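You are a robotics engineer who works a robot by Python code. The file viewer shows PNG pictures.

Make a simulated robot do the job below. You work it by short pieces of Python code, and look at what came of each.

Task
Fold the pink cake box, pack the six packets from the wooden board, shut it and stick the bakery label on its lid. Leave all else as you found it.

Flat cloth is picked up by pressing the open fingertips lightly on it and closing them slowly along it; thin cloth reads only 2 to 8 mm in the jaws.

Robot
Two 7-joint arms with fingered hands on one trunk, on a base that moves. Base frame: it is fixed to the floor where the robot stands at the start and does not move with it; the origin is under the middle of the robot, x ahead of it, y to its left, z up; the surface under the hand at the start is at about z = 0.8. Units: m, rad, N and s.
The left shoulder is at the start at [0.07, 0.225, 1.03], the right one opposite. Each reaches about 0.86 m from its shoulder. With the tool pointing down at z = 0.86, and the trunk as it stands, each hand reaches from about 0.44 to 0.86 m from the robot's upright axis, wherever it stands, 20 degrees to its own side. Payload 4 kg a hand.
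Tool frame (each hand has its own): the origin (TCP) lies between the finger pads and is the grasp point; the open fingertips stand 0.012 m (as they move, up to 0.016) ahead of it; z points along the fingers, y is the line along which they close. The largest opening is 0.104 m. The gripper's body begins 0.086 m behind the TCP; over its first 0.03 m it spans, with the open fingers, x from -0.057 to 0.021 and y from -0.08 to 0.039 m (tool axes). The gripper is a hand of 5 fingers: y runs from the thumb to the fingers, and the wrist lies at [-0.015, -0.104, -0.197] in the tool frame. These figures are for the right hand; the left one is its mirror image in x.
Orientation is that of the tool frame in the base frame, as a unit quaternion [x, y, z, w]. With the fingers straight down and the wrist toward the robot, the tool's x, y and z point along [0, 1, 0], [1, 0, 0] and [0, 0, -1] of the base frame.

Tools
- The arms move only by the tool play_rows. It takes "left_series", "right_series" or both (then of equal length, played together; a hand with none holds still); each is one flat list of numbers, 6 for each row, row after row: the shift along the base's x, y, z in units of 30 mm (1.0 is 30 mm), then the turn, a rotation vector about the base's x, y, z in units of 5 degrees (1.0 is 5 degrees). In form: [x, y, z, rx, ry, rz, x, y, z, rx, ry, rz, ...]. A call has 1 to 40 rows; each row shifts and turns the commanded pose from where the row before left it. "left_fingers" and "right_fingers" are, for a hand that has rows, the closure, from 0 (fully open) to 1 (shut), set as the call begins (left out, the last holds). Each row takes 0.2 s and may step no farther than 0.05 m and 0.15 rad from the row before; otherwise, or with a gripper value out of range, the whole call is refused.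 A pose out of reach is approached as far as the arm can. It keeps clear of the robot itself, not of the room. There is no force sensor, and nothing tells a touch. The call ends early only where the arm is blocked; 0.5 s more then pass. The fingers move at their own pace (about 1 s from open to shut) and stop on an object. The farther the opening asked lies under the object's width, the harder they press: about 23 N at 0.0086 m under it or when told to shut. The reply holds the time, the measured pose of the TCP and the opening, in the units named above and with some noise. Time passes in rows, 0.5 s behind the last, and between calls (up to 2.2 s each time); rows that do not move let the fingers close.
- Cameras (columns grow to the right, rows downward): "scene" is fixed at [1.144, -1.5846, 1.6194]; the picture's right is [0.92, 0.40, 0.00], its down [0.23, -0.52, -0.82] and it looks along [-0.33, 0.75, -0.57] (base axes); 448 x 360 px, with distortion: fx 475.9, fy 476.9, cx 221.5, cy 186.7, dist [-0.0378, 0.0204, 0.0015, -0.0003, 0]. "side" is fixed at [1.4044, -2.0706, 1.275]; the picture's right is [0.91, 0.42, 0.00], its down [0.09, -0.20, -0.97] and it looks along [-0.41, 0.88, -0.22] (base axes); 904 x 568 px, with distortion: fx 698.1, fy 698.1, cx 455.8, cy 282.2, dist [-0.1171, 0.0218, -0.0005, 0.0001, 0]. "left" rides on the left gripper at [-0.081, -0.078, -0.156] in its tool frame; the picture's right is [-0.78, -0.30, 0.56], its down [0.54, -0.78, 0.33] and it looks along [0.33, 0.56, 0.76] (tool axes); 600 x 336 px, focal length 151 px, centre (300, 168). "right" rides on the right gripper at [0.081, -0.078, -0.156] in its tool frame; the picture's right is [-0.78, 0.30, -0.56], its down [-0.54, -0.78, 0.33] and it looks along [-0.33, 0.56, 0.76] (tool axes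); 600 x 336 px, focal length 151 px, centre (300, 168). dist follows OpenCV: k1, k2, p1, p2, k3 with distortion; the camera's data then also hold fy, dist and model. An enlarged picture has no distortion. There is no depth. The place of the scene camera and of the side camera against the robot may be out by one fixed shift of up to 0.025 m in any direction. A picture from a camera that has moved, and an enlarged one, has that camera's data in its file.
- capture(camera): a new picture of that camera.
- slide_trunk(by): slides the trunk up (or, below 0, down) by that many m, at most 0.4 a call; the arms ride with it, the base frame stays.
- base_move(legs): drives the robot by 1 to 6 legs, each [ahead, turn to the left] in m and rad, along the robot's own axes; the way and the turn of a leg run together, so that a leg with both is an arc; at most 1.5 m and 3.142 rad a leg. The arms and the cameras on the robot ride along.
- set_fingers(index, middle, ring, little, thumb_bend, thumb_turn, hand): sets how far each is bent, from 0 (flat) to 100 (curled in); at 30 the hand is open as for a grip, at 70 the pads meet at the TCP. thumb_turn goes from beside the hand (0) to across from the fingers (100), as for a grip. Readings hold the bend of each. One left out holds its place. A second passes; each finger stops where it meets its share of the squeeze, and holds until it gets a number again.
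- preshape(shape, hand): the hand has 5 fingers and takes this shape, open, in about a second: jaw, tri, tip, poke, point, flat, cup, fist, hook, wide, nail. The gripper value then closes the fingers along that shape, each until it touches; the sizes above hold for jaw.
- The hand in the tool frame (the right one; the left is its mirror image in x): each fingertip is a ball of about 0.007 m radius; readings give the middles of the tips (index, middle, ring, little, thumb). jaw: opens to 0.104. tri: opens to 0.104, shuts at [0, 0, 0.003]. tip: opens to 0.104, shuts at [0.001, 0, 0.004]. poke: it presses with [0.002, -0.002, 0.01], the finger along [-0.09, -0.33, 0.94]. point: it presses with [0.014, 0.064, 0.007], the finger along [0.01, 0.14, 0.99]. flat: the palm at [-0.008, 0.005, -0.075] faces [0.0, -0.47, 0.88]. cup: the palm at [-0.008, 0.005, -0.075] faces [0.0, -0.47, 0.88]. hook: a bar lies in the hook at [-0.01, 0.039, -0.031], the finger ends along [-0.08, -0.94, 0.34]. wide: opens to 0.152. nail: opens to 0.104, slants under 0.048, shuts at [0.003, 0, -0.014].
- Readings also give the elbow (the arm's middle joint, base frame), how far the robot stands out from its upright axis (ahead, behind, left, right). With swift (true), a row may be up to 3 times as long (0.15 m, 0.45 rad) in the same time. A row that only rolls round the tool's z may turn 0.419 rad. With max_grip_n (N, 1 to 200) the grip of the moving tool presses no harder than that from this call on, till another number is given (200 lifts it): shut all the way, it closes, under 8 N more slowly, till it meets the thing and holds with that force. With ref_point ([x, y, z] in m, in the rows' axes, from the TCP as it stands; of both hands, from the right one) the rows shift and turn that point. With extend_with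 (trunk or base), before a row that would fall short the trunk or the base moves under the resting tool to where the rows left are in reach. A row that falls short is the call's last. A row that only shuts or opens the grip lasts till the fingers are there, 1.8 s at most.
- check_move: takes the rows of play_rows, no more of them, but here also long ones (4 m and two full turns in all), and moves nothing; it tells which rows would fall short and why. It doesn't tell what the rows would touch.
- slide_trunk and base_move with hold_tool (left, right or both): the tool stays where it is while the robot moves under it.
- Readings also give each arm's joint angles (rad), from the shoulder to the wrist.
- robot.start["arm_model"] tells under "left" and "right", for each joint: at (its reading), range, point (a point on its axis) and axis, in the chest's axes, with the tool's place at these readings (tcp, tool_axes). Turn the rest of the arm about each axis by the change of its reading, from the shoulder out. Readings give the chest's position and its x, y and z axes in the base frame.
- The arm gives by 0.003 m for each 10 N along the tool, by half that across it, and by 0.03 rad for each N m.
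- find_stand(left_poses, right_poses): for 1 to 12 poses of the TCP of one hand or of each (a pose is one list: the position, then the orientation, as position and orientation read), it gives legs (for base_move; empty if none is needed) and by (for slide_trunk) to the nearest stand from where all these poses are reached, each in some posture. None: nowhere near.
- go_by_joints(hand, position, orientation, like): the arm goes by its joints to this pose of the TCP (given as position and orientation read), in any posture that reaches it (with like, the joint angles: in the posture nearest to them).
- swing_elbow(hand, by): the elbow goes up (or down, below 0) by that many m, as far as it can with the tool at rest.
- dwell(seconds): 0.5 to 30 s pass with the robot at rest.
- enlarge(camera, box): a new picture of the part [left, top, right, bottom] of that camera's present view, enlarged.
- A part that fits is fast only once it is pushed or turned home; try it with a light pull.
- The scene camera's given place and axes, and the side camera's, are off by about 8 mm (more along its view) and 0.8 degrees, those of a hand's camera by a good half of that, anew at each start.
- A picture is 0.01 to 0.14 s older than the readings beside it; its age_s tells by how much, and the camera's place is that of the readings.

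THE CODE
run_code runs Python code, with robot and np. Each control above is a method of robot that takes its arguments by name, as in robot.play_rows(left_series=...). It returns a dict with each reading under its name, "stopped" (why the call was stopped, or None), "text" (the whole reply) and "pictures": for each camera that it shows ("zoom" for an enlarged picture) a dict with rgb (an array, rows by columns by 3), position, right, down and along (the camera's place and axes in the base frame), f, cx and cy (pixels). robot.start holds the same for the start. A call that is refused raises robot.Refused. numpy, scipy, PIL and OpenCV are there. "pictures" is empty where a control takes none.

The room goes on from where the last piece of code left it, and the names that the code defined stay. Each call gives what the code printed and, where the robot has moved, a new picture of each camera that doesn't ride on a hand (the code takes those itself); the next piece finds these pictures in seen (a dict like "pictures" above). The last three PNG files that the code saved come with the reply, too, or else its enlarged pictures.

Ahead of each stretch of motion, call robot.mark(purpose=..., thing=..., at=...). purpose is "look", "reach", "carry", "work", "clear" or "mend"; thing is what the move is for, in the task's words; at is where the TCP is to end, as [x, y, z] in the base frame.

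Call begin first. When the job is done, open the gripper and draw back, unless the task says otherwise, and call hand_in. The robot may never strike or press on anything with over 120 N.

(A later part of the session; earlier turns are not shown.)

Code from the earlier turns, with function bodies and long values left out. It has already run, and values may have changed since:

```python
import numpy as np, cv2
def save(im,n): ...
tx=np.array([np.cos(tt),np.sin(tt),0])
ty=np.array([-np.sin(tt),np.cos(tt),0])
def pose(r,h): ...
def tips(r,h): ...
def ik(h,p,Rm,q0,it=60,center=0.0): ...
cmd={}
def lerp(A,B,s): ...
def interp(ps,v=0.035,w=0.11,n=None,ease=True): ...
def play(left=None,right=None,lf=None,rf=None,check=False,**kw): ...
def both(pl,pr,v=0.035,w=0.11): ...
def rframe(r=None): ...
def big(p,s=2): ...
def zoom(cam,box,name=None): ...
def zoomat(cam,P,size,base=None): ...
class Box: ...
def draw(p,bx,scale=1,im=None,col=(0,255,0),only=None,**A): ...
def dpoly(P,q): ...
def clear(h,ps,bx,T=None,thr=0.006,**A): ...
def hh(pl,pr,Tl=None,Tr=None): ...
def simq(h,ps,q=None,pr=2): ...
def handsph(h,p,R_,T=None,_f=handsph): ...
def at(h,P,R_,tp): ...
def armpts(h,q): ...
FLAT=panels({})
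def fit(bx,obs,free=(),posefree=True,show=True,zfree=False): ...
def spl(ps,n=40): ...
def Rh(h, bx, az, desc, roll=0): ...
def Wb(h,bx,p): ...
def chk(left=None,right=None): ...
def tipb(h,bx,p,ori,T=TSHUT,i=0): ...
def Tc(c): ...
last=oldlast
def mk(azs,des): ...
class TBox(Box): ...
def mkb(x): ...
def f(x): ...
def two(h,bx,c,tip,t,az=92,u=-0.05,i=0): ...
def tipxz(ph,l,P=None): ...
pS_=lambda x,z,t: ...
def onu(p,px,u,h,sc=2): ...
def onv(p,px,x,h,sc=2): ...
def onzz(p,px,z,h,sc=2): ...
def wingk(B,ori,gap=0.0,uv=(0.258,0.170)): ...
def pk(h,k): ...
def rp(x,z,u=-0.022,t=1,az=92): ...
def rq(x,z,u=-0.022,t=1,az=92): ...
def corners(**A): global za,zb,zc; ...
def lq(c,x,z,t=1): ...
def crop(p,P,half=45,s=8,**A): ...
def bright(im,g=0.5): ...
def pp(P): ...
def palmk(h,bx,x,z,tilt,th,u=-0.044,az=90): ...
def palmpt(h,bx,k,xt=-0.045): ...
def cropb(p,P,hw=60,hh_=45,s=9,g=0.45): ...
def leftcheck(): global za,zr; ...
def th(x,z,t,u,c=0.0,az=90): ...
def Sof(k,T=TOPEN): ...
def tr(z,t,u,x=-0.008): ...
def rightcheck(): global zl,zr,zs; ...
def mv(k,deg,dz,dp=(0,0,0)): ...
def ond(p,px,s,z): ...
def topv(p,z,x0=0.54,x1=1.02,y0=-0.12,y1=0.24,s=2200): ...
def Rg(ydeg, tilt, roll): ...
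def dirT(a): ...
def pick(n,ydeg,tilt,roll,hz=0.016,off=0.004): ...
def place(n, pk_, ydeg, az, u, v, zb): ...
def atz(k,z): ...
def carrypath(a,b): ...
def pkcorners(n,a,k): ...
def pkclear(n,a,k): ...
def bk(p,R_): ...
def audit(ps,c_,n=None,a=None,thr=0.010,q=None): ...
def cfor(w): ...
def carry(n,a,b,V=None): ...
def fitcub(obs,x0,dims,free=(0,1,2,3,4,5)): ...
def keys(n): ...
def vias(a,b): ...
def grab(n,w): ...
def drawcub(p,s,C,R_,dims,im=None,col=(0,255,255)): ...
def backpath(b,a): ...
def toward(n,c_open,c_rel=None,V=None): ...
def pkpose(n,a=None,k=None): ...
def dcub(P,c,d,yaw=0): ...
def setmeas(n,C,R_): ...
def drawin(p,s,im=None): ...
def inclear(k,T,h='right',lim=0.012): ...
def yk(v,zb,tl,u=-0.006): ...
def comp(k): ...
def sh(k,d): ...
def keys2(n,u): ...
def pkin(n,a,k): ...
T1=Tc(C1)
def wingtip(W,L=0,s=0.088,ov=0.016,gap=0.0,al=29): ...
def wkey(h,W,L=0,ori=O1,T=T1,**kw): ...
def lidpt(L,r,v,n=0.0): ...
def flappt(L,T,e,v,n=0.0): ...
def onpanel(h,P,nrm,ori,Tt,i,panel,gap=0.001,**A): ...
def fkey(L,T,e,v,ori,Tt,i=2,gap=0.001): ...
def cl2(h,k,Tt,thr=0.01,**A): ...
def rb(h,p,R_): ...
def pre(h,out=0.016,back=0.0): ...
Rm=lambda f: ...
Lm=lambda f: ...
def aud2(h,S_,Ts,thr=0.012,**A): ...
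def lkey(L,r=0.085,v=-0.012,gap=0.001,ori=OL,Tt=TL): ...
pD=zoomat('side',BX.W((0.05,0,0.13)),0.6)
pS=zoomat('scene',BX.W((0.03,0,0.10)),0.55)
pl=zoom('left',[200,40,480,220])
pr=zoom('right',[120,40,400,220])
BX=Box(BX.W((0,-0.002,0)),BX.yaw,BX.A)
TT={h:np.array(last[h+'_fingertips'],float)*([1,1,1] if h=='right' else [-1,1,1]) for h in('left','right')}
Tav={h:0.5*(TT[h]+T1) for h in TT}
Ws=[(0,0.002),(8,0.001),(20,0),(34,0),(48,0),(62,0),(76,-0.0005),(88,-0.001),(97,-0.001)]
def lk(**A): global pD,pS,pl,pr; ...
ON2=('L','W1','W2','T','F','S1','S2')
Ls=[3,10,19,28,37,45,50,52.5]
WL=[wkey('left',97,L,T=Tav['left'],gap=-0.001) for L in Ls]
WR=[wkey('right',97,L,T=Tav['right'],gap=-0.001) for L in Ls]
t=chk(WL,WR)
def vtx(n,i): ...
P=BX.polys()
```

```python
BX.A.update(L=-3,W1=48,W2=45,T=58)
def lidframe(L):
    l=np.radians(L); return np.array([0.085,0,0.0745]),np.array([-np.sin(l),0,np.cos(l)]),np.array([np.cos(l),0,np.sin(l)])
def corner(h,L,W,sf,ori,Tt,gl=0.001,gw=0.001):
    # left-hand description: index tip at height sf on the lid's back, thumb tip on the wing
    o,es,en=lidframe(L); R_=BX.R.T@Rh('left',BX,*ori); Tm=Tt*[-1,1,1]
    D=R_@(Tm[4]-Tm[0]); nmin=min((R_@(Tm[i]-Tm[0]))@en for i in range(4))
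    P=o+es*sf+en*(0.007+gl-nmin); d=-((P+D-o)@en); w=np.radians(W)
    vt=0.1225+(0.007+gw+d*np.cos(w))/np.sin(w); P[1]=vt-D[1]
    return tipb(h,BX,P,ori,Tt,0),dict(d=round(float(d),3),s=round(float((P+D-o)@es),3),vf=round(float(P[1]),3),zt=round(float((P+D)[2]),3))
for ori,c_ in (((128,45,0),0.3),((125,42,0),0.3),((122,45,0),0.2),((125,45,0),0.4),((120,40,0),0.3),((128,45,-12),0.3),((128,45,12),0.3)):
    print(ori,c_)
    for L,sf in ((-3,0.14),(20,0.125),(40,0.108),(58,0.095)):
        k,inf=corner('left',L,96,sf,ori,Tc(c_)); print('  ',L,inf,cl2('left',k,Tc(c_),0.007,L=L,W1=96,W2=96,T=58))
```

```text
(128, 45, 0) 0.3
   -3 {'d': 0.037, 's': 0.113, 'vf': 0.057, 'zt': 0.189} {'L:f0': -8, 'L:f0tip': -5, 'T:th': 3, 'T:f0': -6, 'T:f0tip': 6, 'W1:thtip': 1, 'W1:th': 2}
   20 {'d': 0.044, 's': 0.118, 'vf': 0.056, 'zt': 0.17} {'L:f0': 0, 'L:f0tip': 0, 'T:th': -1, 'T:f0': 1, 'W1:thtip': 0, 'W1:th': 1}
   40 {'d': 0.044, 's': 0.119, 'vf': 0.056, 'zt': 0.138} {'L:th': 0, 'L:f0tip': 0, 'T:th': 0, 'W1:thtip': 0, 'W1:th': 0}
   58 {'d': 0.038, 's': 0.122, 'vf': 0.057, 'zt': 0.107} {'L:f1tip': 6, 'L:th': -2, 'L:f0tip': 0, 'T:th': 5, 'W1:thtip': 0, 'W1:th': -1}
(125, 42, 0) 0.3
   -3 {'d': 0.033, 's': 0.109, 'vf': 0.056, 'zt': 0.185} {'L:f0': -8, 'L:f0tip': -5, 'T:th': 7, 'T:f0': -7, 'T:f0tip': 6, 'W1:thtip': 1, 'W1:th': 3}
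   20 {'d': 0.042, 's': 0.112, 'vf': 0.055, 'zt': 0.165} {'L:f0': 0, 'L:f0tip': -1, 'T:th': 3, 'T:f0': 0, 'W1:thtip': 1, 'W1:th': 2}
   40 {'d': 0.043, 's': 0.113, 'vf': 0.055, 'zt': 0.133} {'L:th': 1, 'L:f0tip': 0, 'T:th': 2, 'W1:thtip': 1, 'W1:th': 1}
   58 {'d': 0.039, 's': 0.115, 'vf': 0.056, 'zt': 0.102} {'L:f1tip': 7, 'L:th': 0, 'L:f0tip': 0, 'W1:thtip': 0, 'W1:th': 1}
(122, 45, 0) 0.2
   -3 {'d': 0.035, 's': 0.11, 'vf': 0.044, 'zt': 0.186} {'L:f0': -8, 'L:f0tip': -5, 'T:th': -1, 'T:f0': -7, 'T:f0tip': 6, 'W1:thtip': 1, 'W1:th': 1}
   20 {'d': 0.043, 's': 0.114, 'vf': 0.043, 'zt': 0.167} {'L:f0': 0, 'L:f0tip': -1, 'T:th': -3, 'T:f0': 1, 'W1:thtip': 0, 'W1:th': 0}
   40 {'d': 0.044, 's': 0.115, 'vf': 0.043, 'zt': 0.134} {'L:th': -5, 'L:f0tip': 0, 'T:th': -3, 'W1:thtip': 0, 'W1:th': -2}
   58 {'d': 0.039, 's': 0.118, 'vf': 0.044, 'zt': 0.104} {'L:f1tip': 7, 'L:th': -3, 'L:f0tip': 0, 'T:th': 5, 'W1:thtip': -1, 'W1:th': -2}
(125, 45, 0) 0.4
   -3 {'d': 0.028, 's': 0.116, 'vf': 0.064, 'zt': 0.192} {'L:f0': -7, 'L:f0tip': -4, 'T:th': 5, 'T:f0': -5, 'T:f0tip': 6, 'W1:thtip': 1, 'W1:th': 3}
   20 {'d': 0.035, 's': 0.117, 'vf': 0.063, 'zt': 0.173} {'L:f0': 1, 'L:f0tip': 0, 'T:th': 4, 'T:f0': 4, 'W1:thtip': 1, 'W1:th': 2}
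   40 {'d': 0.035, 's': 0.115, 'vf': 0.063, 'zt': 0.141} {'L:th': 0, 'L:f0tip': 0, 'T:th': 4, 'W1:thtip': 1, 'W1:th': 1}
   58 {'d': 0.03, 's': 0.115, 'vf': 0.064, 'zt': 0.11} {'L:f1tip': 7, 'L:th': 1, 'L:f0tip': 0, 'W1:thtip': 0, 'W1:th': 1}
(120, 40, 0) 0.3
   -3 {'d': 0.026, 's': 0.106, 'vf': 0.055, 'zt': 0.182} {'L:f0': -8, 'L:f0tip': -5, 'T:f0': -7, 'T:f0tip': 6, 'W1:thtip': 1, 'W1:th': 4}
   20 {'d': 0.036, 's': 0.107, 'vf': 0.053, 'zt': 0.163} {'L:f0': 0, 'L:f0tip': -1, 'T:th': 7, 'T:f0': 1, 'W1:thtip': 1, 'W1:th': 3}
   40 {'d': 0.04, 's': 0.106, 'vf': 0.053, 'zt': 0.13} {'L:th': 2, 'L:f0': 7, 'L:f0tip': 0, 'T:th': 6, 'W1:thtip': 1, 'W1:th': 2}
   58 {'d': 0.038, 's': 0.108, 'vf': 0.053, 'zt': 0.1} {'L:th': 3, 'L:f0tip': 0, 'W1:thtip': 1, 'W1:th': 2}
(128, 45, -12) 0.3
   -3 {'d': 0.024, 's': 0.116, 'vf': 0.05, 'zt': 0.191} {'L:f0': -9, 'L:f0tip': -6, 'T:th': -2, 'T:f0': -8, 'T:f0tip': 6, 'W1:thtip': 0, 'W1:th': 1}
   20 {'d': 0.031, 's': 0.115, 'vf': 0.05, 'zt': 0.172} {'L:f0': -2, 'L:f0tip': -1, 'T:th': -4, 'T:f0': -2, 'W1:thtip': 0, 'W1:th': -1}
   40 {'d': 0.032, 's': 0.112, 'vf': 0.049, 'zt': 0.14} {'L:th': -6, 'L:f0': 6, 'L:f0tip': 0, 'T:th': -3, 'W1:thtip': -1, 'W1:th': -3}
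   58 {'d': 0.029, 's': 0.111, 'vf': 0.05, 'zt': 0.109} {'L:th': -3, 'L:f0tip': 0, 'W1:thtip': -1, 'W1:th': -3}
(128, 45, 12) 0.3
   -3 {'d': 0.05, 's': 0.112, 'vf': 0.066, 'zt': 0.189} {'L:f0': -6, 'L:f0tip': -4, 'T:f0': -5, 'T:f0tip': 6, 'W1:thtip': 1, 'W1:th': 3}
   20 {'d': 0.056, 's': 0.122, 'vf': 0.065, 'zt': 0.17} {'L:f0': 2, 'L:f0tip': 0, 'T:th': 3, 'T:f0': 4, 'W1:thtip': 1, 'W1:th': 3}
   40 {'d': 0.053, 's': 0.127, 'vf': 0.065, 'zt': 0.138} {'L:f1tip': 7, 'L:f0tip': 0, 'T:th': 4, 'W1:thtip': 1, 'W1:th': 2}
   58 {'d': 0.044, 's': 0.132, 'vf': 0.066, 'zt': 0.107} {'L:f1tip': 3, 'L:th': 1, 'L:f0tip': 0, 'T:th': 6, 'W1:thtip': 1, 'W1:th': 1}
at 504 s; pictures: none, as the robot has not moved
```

```python
def corner(h,L,W,sf,ori,Tt,gl=0.001,gw=0.001,dv=0.0):
    o,es,en=lidframe(L); R_=BX.R.T@Rh('left',BX,*ori); Tm=Tt*[-1,1,1]; D=R_@(Tm[4]-Tm[0]); q=BX.polys(L=L)['L']
    n=0.03; P=o+es*sf; P[1]=0.05
    for _ in range(30):
        k=tipb('left',BX,P+en*n,ori,Tt,0); Pp,r,lab=handsph('left',*k,Tt); m=np.array([l[0]=='f' for l in lab]); d=(dpoly(Pp,q)-r)[m].min()-gl
        if abs(d)<1e-4: break
        n-=d
    P=P+en*n; d=-((P+D-o)@en); w=np.radians(W)
    vt=0.1225+(0.007+gw+d*np.cos(w))/np.sin(w); P[1]=vt-D[1]+dv
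    return tipb(h,BX,P,ori,Tt,0),dict(d=round(float(d),3),s=round(float((P+D-o)@es),3),vf=round(float(P[1]),3),zt=round(float((P+D)[2]),3),n=round(n,3))
C2=0.3; T2=Tc(C2)
for ori in ((126,40,10),(130,40,8),(126,36,10)):
    print(ori)
    for L,sf in ((-3,0.143),(8,0.135),(20,0.124),(40,0.108),(58,0.096)):
        k,inf=corner('left',L,99,sf,ori,T2); print('  ',L,inf,cl2('left',k,T2,0.007,L=L,W1=99,W2=99,T=58))
```

```text
(126, 40, 10)
   -3 {'d': 0.035, 's': 0.108, 'vf': 0.064, 'zt': 0.184, 'n': np.float64(0.017)} {'L:f0': 1, 'L:f0tip': 5, 'T:f0': 1, 'W1:thtip': 1, 'W1:th': 5}
   8 {'d': 0.044, 's': 0.111, 'vf': 0.062, 'zt': 0.178, 'n': np.float64(0.014)} {'L:f0': 1, 'L:f0tip': 4, 'T:f0': 1, 'W1:thtip': 1, 'W1:th': 4}
   20 {'d': 0.052, 's': 0.112, 'vf': 0.061, 'zt': 0.162, 'n': np.float64(0.009)} {'L:f0': 2, 'L:f0tip': 1, 'T:th': 6, 'T:f0': 3, 'W1:thtip': 1, 'W1:th': 4}
   40 {'d': 0.053, 's': 0.118, 'vf': 0.061, 'zt': 0.131, 'n': np.float64(0.009)} {'L:th': 7, 'L:f0tip': 1, 'T:th': 5, 'W1:thtip': 1, 'W1:th': 2}
   58 {'d': 0.047, 's': 0.125, 'vf': 0.062, 'zt': 0.101, 'n': np.float64(0.009)} {'L:f1tip': 5, 'L:th': 2, 'L:f0tip': 1, 'T:th': 6, 'W1:thtip': 1, 'W1:th': 2}
(130, 40, 8)
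   -3 {'d': 0.036, 's': 0.108, 'vf': 0.066, 'zt': 0.184, 'n': np.float64(0.018)} {'L:f0': 1, 'L:f0tip': 5, 'T:f0': 1, 'W1:thtip': 1, 'W1:th': 5}
   8 {'d': 0.045, 's': 0.111, 'vf': 0.064, 'zt': 0.178, 'n': np.float64(0.015)} {'L:f0': 1, 'L:f0tip': 4, 'T:th': 7, 'T:f0': 1, 'W1:thtip': 1, 'W1:th': 4}
   20 {'d': 0.054, 's': 0.113, 'vf': 0.063, 'zt': 0.162, 'n': np.float64(0.01)} {'L:f0': 2, 'L:f0tip': 1, 'T:th': 5, 'T:f0': 2, 'W1:thtip': 1, 'W1:th': 3}
   40 {'d': 0.054, 's': 0.119, 'vf': 0.063, 'zt': 0.131, 'n': np.float64(0.009)} {'L:f0tip': 1, 'T:th': 3, 'W1:thtip': 1, 'W1:th': 2}
   58 {'d': 0.048, 's': 0.126, 'vf': 0.064, 'zt': 0.101, 'n': np.float64(0.009)} {'L:f1tip': 5, 'L:th': 0, 'L:f0tip': 1, 'T:th': 4, 'W1:thtip': 1, 'W1:th': 1}
(126, 36, 10)
   -3 {'d': 0.031, 's': 0.103, 'vf': 0.066, 'zt': 0.179, 'n': np.float64(0.019)} {'L:f0': 1, 'L:f0tip': 6, 'T:f0': 1, 'W1:thtip': 1, 'W1:th': 6}
   8 {'d': 0.042, 's': 0.105, 'vf': 0.065, 'zt': 0.173, 'n': np.float64(0.015)} {'L:f0': 1, 'L:f0tip': 5, 'T:f0': 1, 'W1:thtip': 1, 'W1:th': 6}
   20 {'d': 0.052, 's': 0.107, 'vf': 0.063, 'zt': 0.157, 'n': np.float64(0.01)} {'L:f0': 1, 'L:f0tip': 1, 'T:f0': 2, 'W1:thtip': 1, 'W1:th': 5}
   40 {'d': 0.055, 's': 0.113, 'vf': 0.063, 'zt': 0.125, 'n': np.float64(0.009)} {'L:f0tip': 1, 'W1:thtip': 1, 'W1:th': 4}
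   58 {'d': 0.051, 's': 0.12, 'vf': 0.063, 'zt': 0.095, 'n': np.float64(0.009)} {'L:f1tip': 5, 'L:th': 4, 'L:f0tip': 1, 'W1:thtip': 1, 'W1:th': 3}
at 504 s; pictures: none, as the robot has not moved
```

```python
O2=(124,38,8)
seq=[(-3,0.143),(3,0.139),(10,0.134),(20,0.124),(30,0.114),(40,0.105),(50,0.098),(58,0.093)]
for L,sf in seq:
    k,inf=corner('left',L,99,sf,O2,T2); print('  ',L,inf,cl2('left',k,T2,0.007,L=L,W1=99,W2=99,T=58))
def appr(h):
    k0=cmd[h]; P0,_=corner(h,-3,99,0.145,O2,T2,gl=0.007,dv=0.062); Rm=lambda f: lerp(k0,P0,f)[1]
    tp=lambda p,f: at(h,Wb(h,BX,p),Rm(f),T2[0])
    return [k0,tp((-0.022,0.155,0.135),0.15),tp((0.005,0.175,0.21),0.5),tp((0.062,0.170,0.252),0.85),tp((0.104,0.148,0.240),1),P0]
SL=spl(appr('left'),60); SR=spl(appr('right'),60); PL,PR=both(SL,SR,0.034,0.12); print(len(PL),chk(PL,PR))
print(aud2('left',SL[2:],[T1,T2],0.015)); print(aud2('right',SR[2:],[T1,T2],0.015))
KL=[corner('left',L,99,sf,O2,T2)[0] for L,sf in seq]; KR=[corner('right',L,99,sf,O2,T2)[0] for L,sf in seq]
print(chk(PL+KL,PR+KR),hh(KL[0],KR[0],T2,T2)); q=simq('right',PR[::3]+KR[::3],pr=2)
Pp=np.vstack([handsph('left',*k,T2)[0] for k in SL]); print((Pp@tx).min())
o,Q=rframe()
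for k in PR[::2]+KR[::3]:
    q,e,pts=ik('right',Q.T@(k[0]-o)-[0,0,last['chest position'][2]],Q.T@k[1],np.array(last['right_joint angles']),center=0.0); P_,r_=armpts('right',q); print(round((P_@ty+r_).max(),3),end=' ')
```

```text
-3 {'d': 0.029, 's': 0.106, 'vf': 0.062, 'zt': 0.181, 'n': np.float64(0.018)} {'L:f0': 1, 'L:f0tip': 5, 'T:f0': 1, 'W1:thtip': 1, 'W1:th': 5}
   3 {'d': 0.034, 's': 0.107, 'vf': 0.062, 'zt': 0.179, 'n': np.float64(0.017)} {'L:f0': 1, 'L:f0tip': 5, 'T:f0': 1, 'W1:thtip': 1, 'W1:th': 5}
   10 {'d': 0.04, 's': 0.108, 'vf': 0.06, 'zt': 0.174, 'n': np.float64(0.014)} {'L:f0': 1, 'L:f0tip': 3, 'T:f0': 1, 'W1:thtip': 1, 'W1:th': 5}
   20 {'d': 0.048, 's': 0.108, 'vf': 0.059, 'zt': 0.159, 'n': np.float64(0.01)} {'L:f0': 2, 'L:f0tip': 1, 'T:f0': 2, 'W1:thtip': 1, 'W1:th': 4}
   30 {'d': 0.051, 's': 0.108, 'vf': 0.059, 'zt': 0.143, 'n': np.float64(0.009)} {'L:f0': 5, 'L:f0tip': 1, 'W1:thtip': 1, 'W1:th': 3}
   40 {'d': 0.051, 's': 0.11, 'vf': 0.059, 'zt': 0.126, 'n': np.float64(0.009)} {'L:th': 7, 'L:f0tip': 1, 'W1:thtip': 1, 'W1:th': 3}
   50 {'d': 0.049, 's': 0.113, 'vf': 0.059, 'zt': 0.109, 'n': np.float64(0.009)} {'L:th': 2, 'L:f0tip': 1, 'W1:thtip': 1, 'W1:th': 2}
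   58 {'d': 0.046, 's': 0.116, 'vf': 0.059, 'zt': 0.096, 'n': np.float64(0.009)} {'L:f1tip': 6, 'L:th': 3, 'L:f0tip': 1, 'W1:thtip': 1, 'W1:th': 2}
11 every row is in reach
{'S1:f0tip': 12, 'P1:f0tip': 12, 'I1:f0tip': 13, 'L:f0tip': 12, 'W1:f0tip': 13, 'L:f0': 11, 'W1:f0': 13, 'T:f0': 14}
{'S2:f0tip': 11, 'P2:f0tip': 11, 'I2:f0tip': 12, 'S2:f1tip': 15, 'P2:f1tip': 15, 'L:f0tip': 12, 'L:f0': 11, 'W2:f0tip': 13, 'T:f0': 14, 'W2:f0': 13}
every row is in reach (111, 'f0tip', 'f0tip')
0 [ 0.04  1.03 -1.11  2.05 -1.23 -0.47  1.9 ] 0.0 0.47 elb [ 0.086 -0.498  1.133] wr [ 0.218 -0.259  0.984] 0.367
2 [ 1.24  1.38 -1.8   2.21  0.45 -0.09  0.83] 0.0 0.3 elb [ 0.145 -0.545  1.287] wr [ 0.332 -0.331  1.161] 0.323
4 [ 1.17  0.93 -1.65  1.94  0.74 -0.25  0.62] 0.0 0.57 elb [ 0.266 -0.477  1.234] wr [ 0.422 -0.226  1.141] 0.395
6 [ 0.53  0.96 -1.25  2.08  0.39 -0.33  0.6 ] 0.0 0.43 elb [ 0.179 -0.485  1.146] wr [ 0.328 -0.223  1.069] 0.359
0.678030100635236
0.188 0.217 0.232 0.24 0.228 0.215 0.197 0.206 0.201
at 504 s; pictures: scene, side
```

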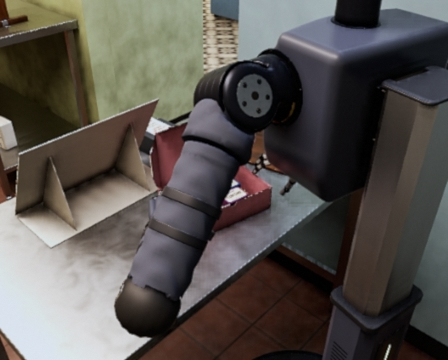

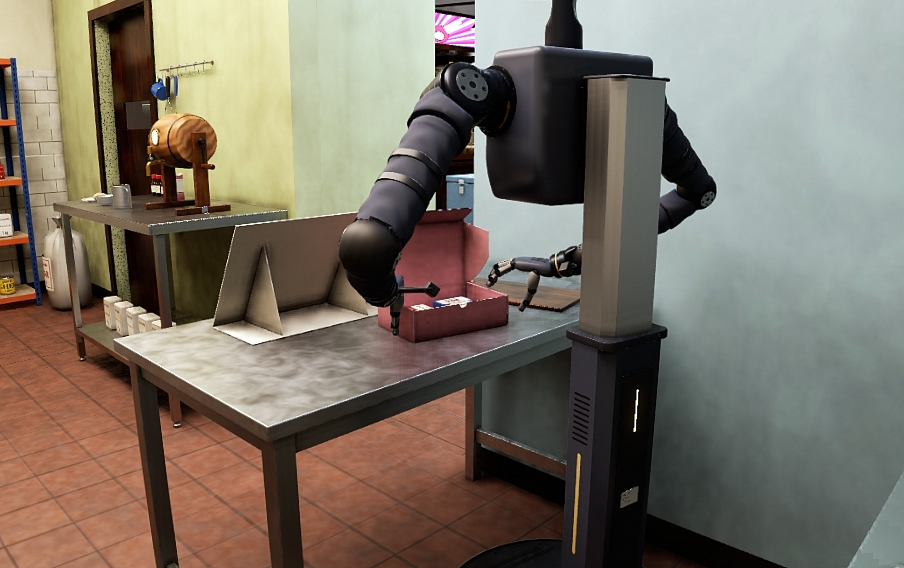

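```python
def fold(h): return [corner(h,-3,99,0.145,O2,T2,gl=0.007,dv=0.042)[0],corner(h,-3,99,0.144,O2,T2,gl=0.005,dv=0.022)[0],corner(h,-3,99,0.143,O2,T2,gl=0.002,dv=0.007)[0],corner(h,3,99,0.139,O2,T2)[0]]
PL2=interp(SL,0.034,0.12,n=len(PL),ease=False)+fold('left'); PR2=interp(SR,0.034,0.12,n=len(PL),ease=False)+fold('right')
PL2=[lerp(cmd['left'],PL2[0],0.45)]+PL2; PR2=[lerp(cmd['right'],PR2[0],0.45)]+PR2
t=chk(PL2,PR2); print(t)
if 'every row' in t:
    robot.mark(purpose='mend',thing='wings of the lid',at=PR2[-1][0].round(3).tolist())
    play(PL2,PR2,lf=C2,rf=C2)
    for h in('left','right'): print(h,BX.loc(tips(last,h))[[0,4]].round(4).tolist(),last[h+'_bend'])
    lk(W1=98,W2=98,L=3)
```

```text
every row is in reach
left pos [ 0.593 -0.628  1.003] err mm [-2.1  0.1 -0.2] rot [ 0.1 -0.2  0. ] w 0.0721 q [ 0.64  1.03 -1.04  1.97 -1.85  0.41  3.  ] elb [ 0.66  -1.105  1.181]
right pos [ 0.699 -0.464  1.006] err mm [ 3.4 -1.4  2.6] rot [0.1 0.1 0.2] w 0.0738 q [ 1.2   0.96 -1.72  2.    0.51 -0.25  0.85] elb [ 1.108 -0.229  1.244]
left [[0.0964, 0.0637, 0.2154], [0.0479, 0.1298, 0.1805]] [42.0, 42.0, 42.0, 42.0, 42.0, 100.0]
right [[0.091, -0.0624, 0.2186], [0.0428, -0.1289, 0.183]] [42.0, 42.0, 42.0, 43.0, 42.0, 100.0]
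at 510 s; pictures: scene, side, a.png, b.png, c.png
```

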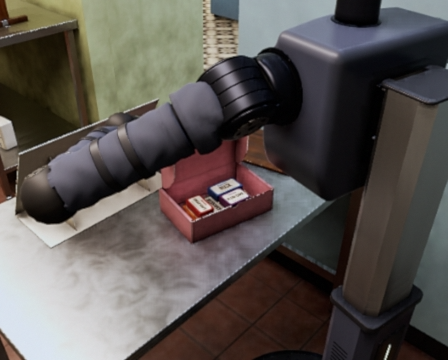

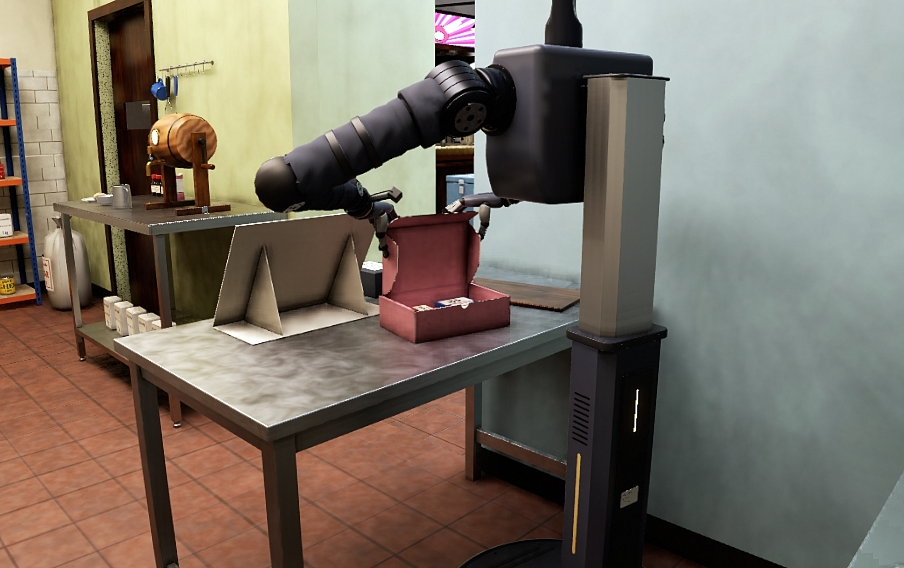

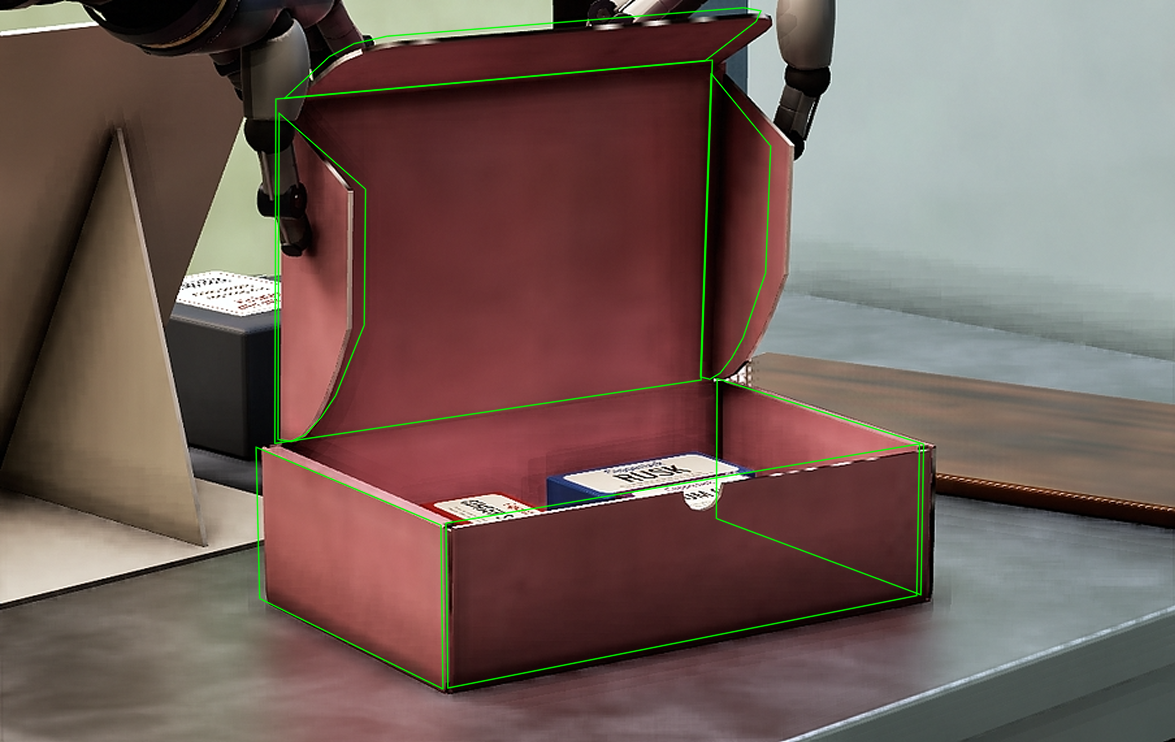

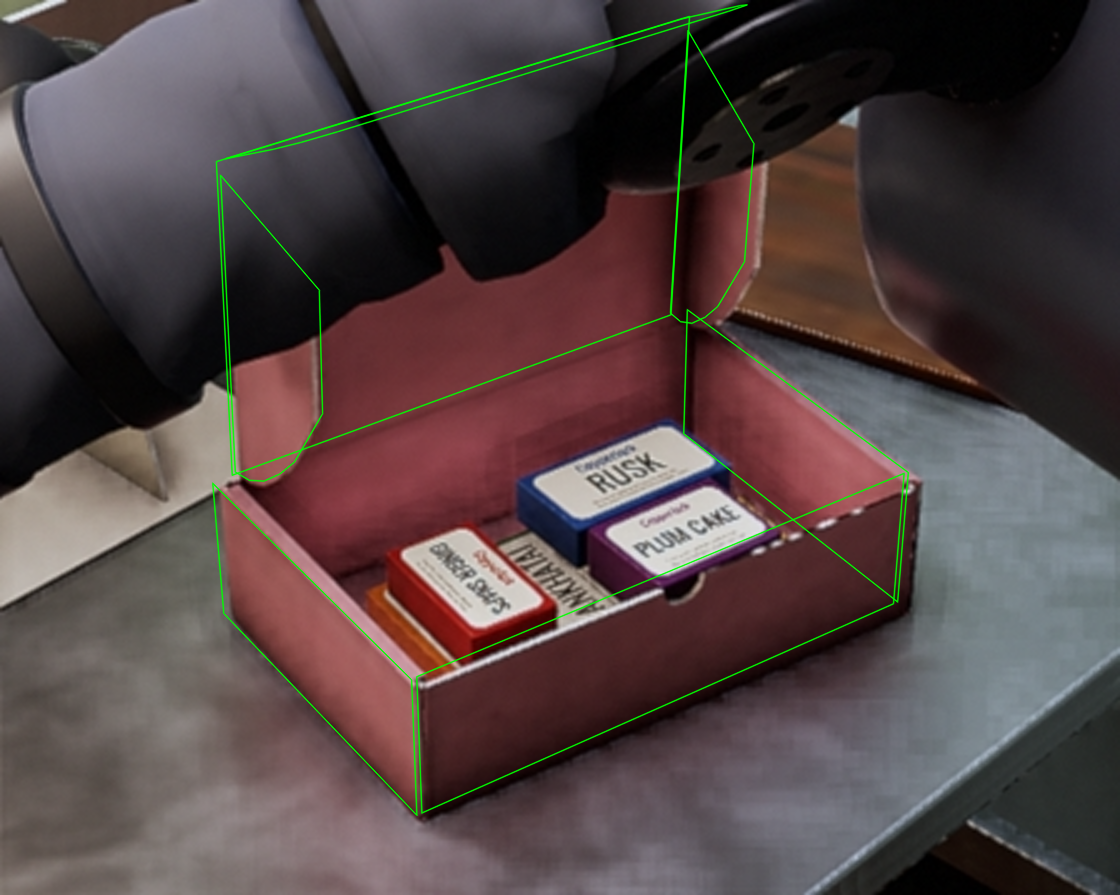

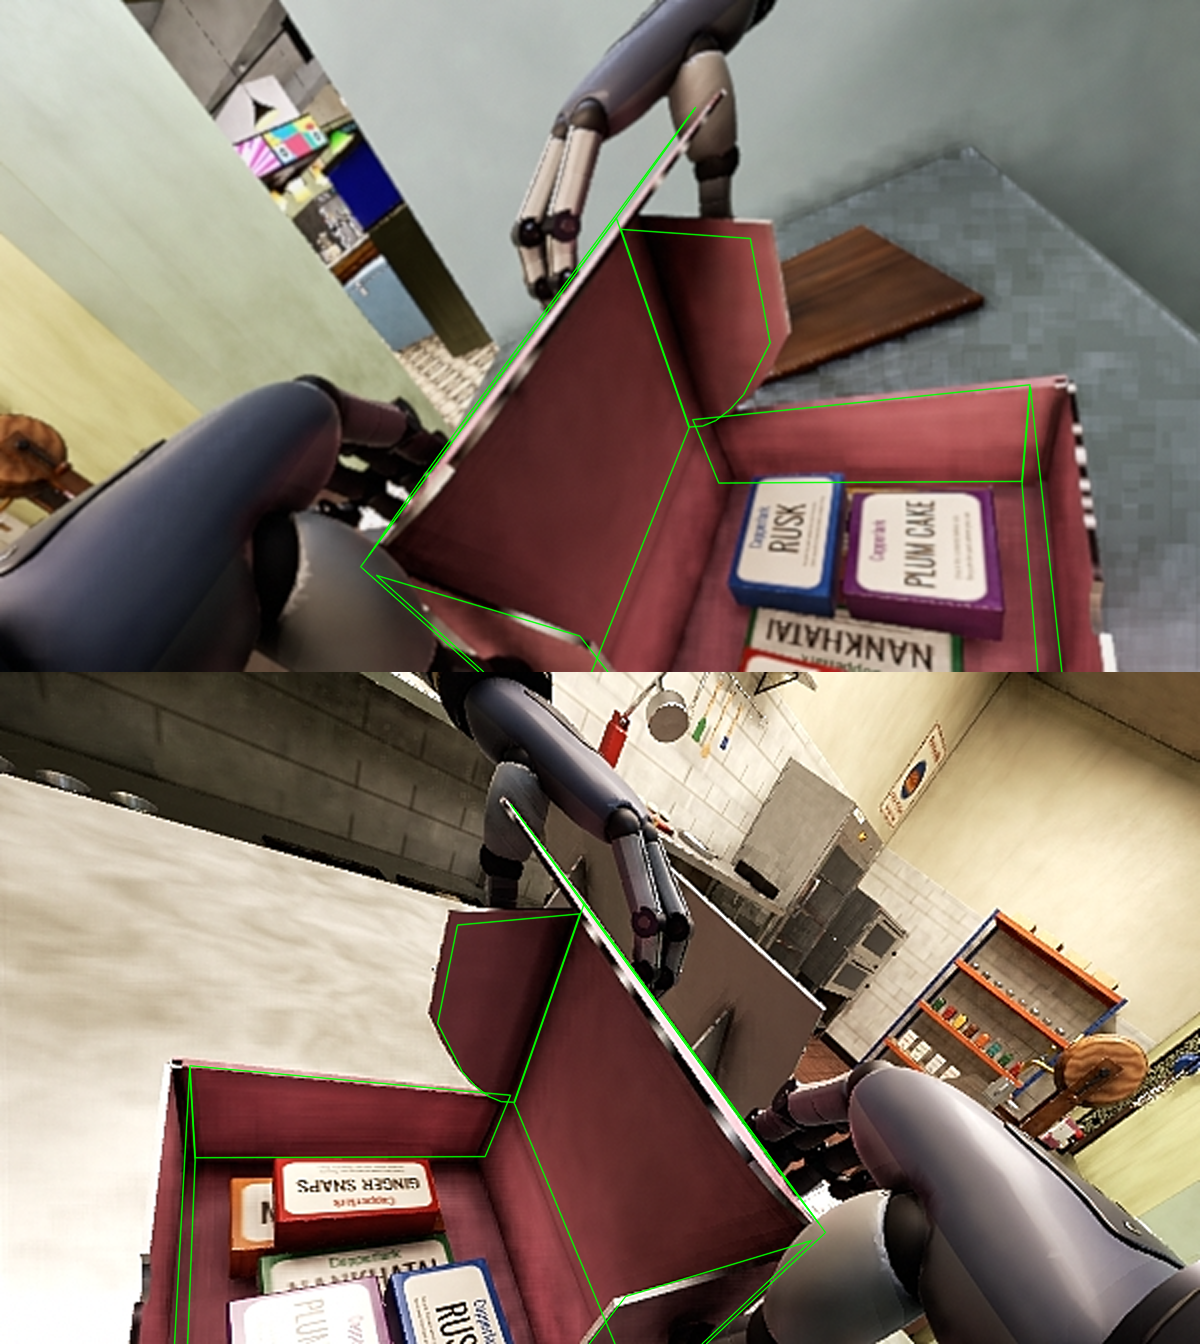

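```python
print(FLAT['F'][:,:2].round(4).tolist(),BX.loc(BX.polys()['F']).round(3).tolist())
obs=[(pD,1.3,(449,691),'F',vtx('F',1)),(pD,1.3,(930,600),'F',vtx('F',0)),(pD,1.3,(451,528),'F',vtx('F',2)),(pD,1.3,(930,448),'F',vtx('F',3)),
(pS,2.5,(426,818),'F',vtx('F',1)),(pS,2.5,(908,609),'F',vtx('F',0)),(pS,2.5,(425,686),'F',vtx('F',2)),(pS,2.5,(917,484),'F',vtx('F',3)),
(pl,2,(1069,380),'F',vtx('F',3)),(pr,2,(171,1063-672),'F',vtx('F',2)),
(pD,1.3,(351,190),'W1',vtx('W1',6)),(pD,1.3,(350,329),'W1',vtx('W1',5)),(pD,1.3,(793,146),'W2',vtx('W2',6)),(pD,1.3,(788,274),'W2',vtx('W2',5)),
(pl,2,(772,220),'W2',vtx('W2',6)),(pl,2,(789,331),'W2',vtx('W2',5)),(pr,2,(449,911-672),'W1',vtx('W1',6)),(pr,2,(430,1013-672),'W1',vtx('W1',5)),(pS,2.5,(758,267),'W2',vtx('W2',5)),(pS,2.5,(316,414),'W1',vtx('W1',5)),
(pl,2,(636,216),'W2',vtx('W2',7)),(pr,2,(582,910-672),'W1',vtx('W1',7))]
B2=fit(Box(BX.o,BX.yaw,{**BX.A,'W1':90,'W2':90,'L':2}),obs,free=('W1','W2','L'))
print(BX.loc(B2.o),B2.yaw-BX.yaw)
for h in('left','right'):
    Pp,r,lab=handsph(h,*pose(last,h)); Lc=B2.loc(Pp); print(h,[tuple(Lc[i].round(3).tolist()) for i in range(len(lab)) if lab[i].startswith('f0')]); print(clear(h,pose(last,h),B2,None,0.008))
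```

```text
[[-0.085, -0.13], [-0.085, 0.13], [-0.1595, 0.13], [-0.1595, -0.13]] [[-0.085, -0.13, 0.0], [-0.085, 0.13, 0.0], [-0.085, 0.13, 0.074], [-0.085, -0.13, 0.074]]
box [ 0.867 -0.318] yaw -193.4 {'W1': 89.0, 'W2': 94.8, 'L': 2.0} res [1.3 0.3 1.4 1.3 0.1 2.9 2.3 0.7 2.2 2.4 0.8 1.8 1.4 1.2 1.3 0.9 1.  1.4 4.4 4.  1.9 3.5]
[-0.008 -0.002  0.   ] -1.4558497568519044
left [(0.075, 0.103, 0.288), (0.079, 0.098, 0.28), (0.083, 0.093, 0.271), (0.087, 0.088, 0.262), (0.09, 0.084, 0.253), (0.094, 0.08, 0.244), (0.097, 0.076, 0.235), (0.1, 0.072, 0.225), (0.102, 0.068, 0.215)]
{'L:f0': 6, 'T:f0': 6, 'W1:thtip': 3, 'W1:th': 6}
right [(0.074, -0.095, 0.291), (0.078, -0.089, 0.283), (0.082, -0.084, 0.274), (0.085, -0.079, 0.265), (0.089, -0.075, 0.256), (0.092, -0.07, 0.247), (0.095, -0.066, 0.238), (0.098, -0.062, 0.228), (0.1, -0.058, 0.219)]
{'L:f0': 5, 'T:f0': 5, 'W2:thtip': -1, 'W2:th': 2}
at 510 s; pictures: none, as the robot has not moved
```

```python
BX=B2
z1=zoomat('side',BX.W((0.07,0.122,0.085)),0.10); z2=zoomat('side',BX.W((0.07,-0.122,0.085)),0.10)
save(np.vstack([bright(z1['rgb']) if False else z1['rgb'],z2['rgb']]),'a')
z3=zoomat('right',BX.W((0.07,0.122,0.085)),0.10); z4=zoomat('left',BX.W((0.07,-0.122,0.085)),0.10)
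save(np.vstack([big(z3,2),big(z4,2)]),'b')
z5=zoomat('scene',BX.W((0.07,0.122,0.085)),0.10); z6=zoomat('scene',BX.W((0.07,-0.122,0.085)),0.10)
save(np.hstack([big(z5,1.6),big(z6,1.6)]),'c')
```

```text
at 510 s; pictures: a.png, b.png, c.png
```

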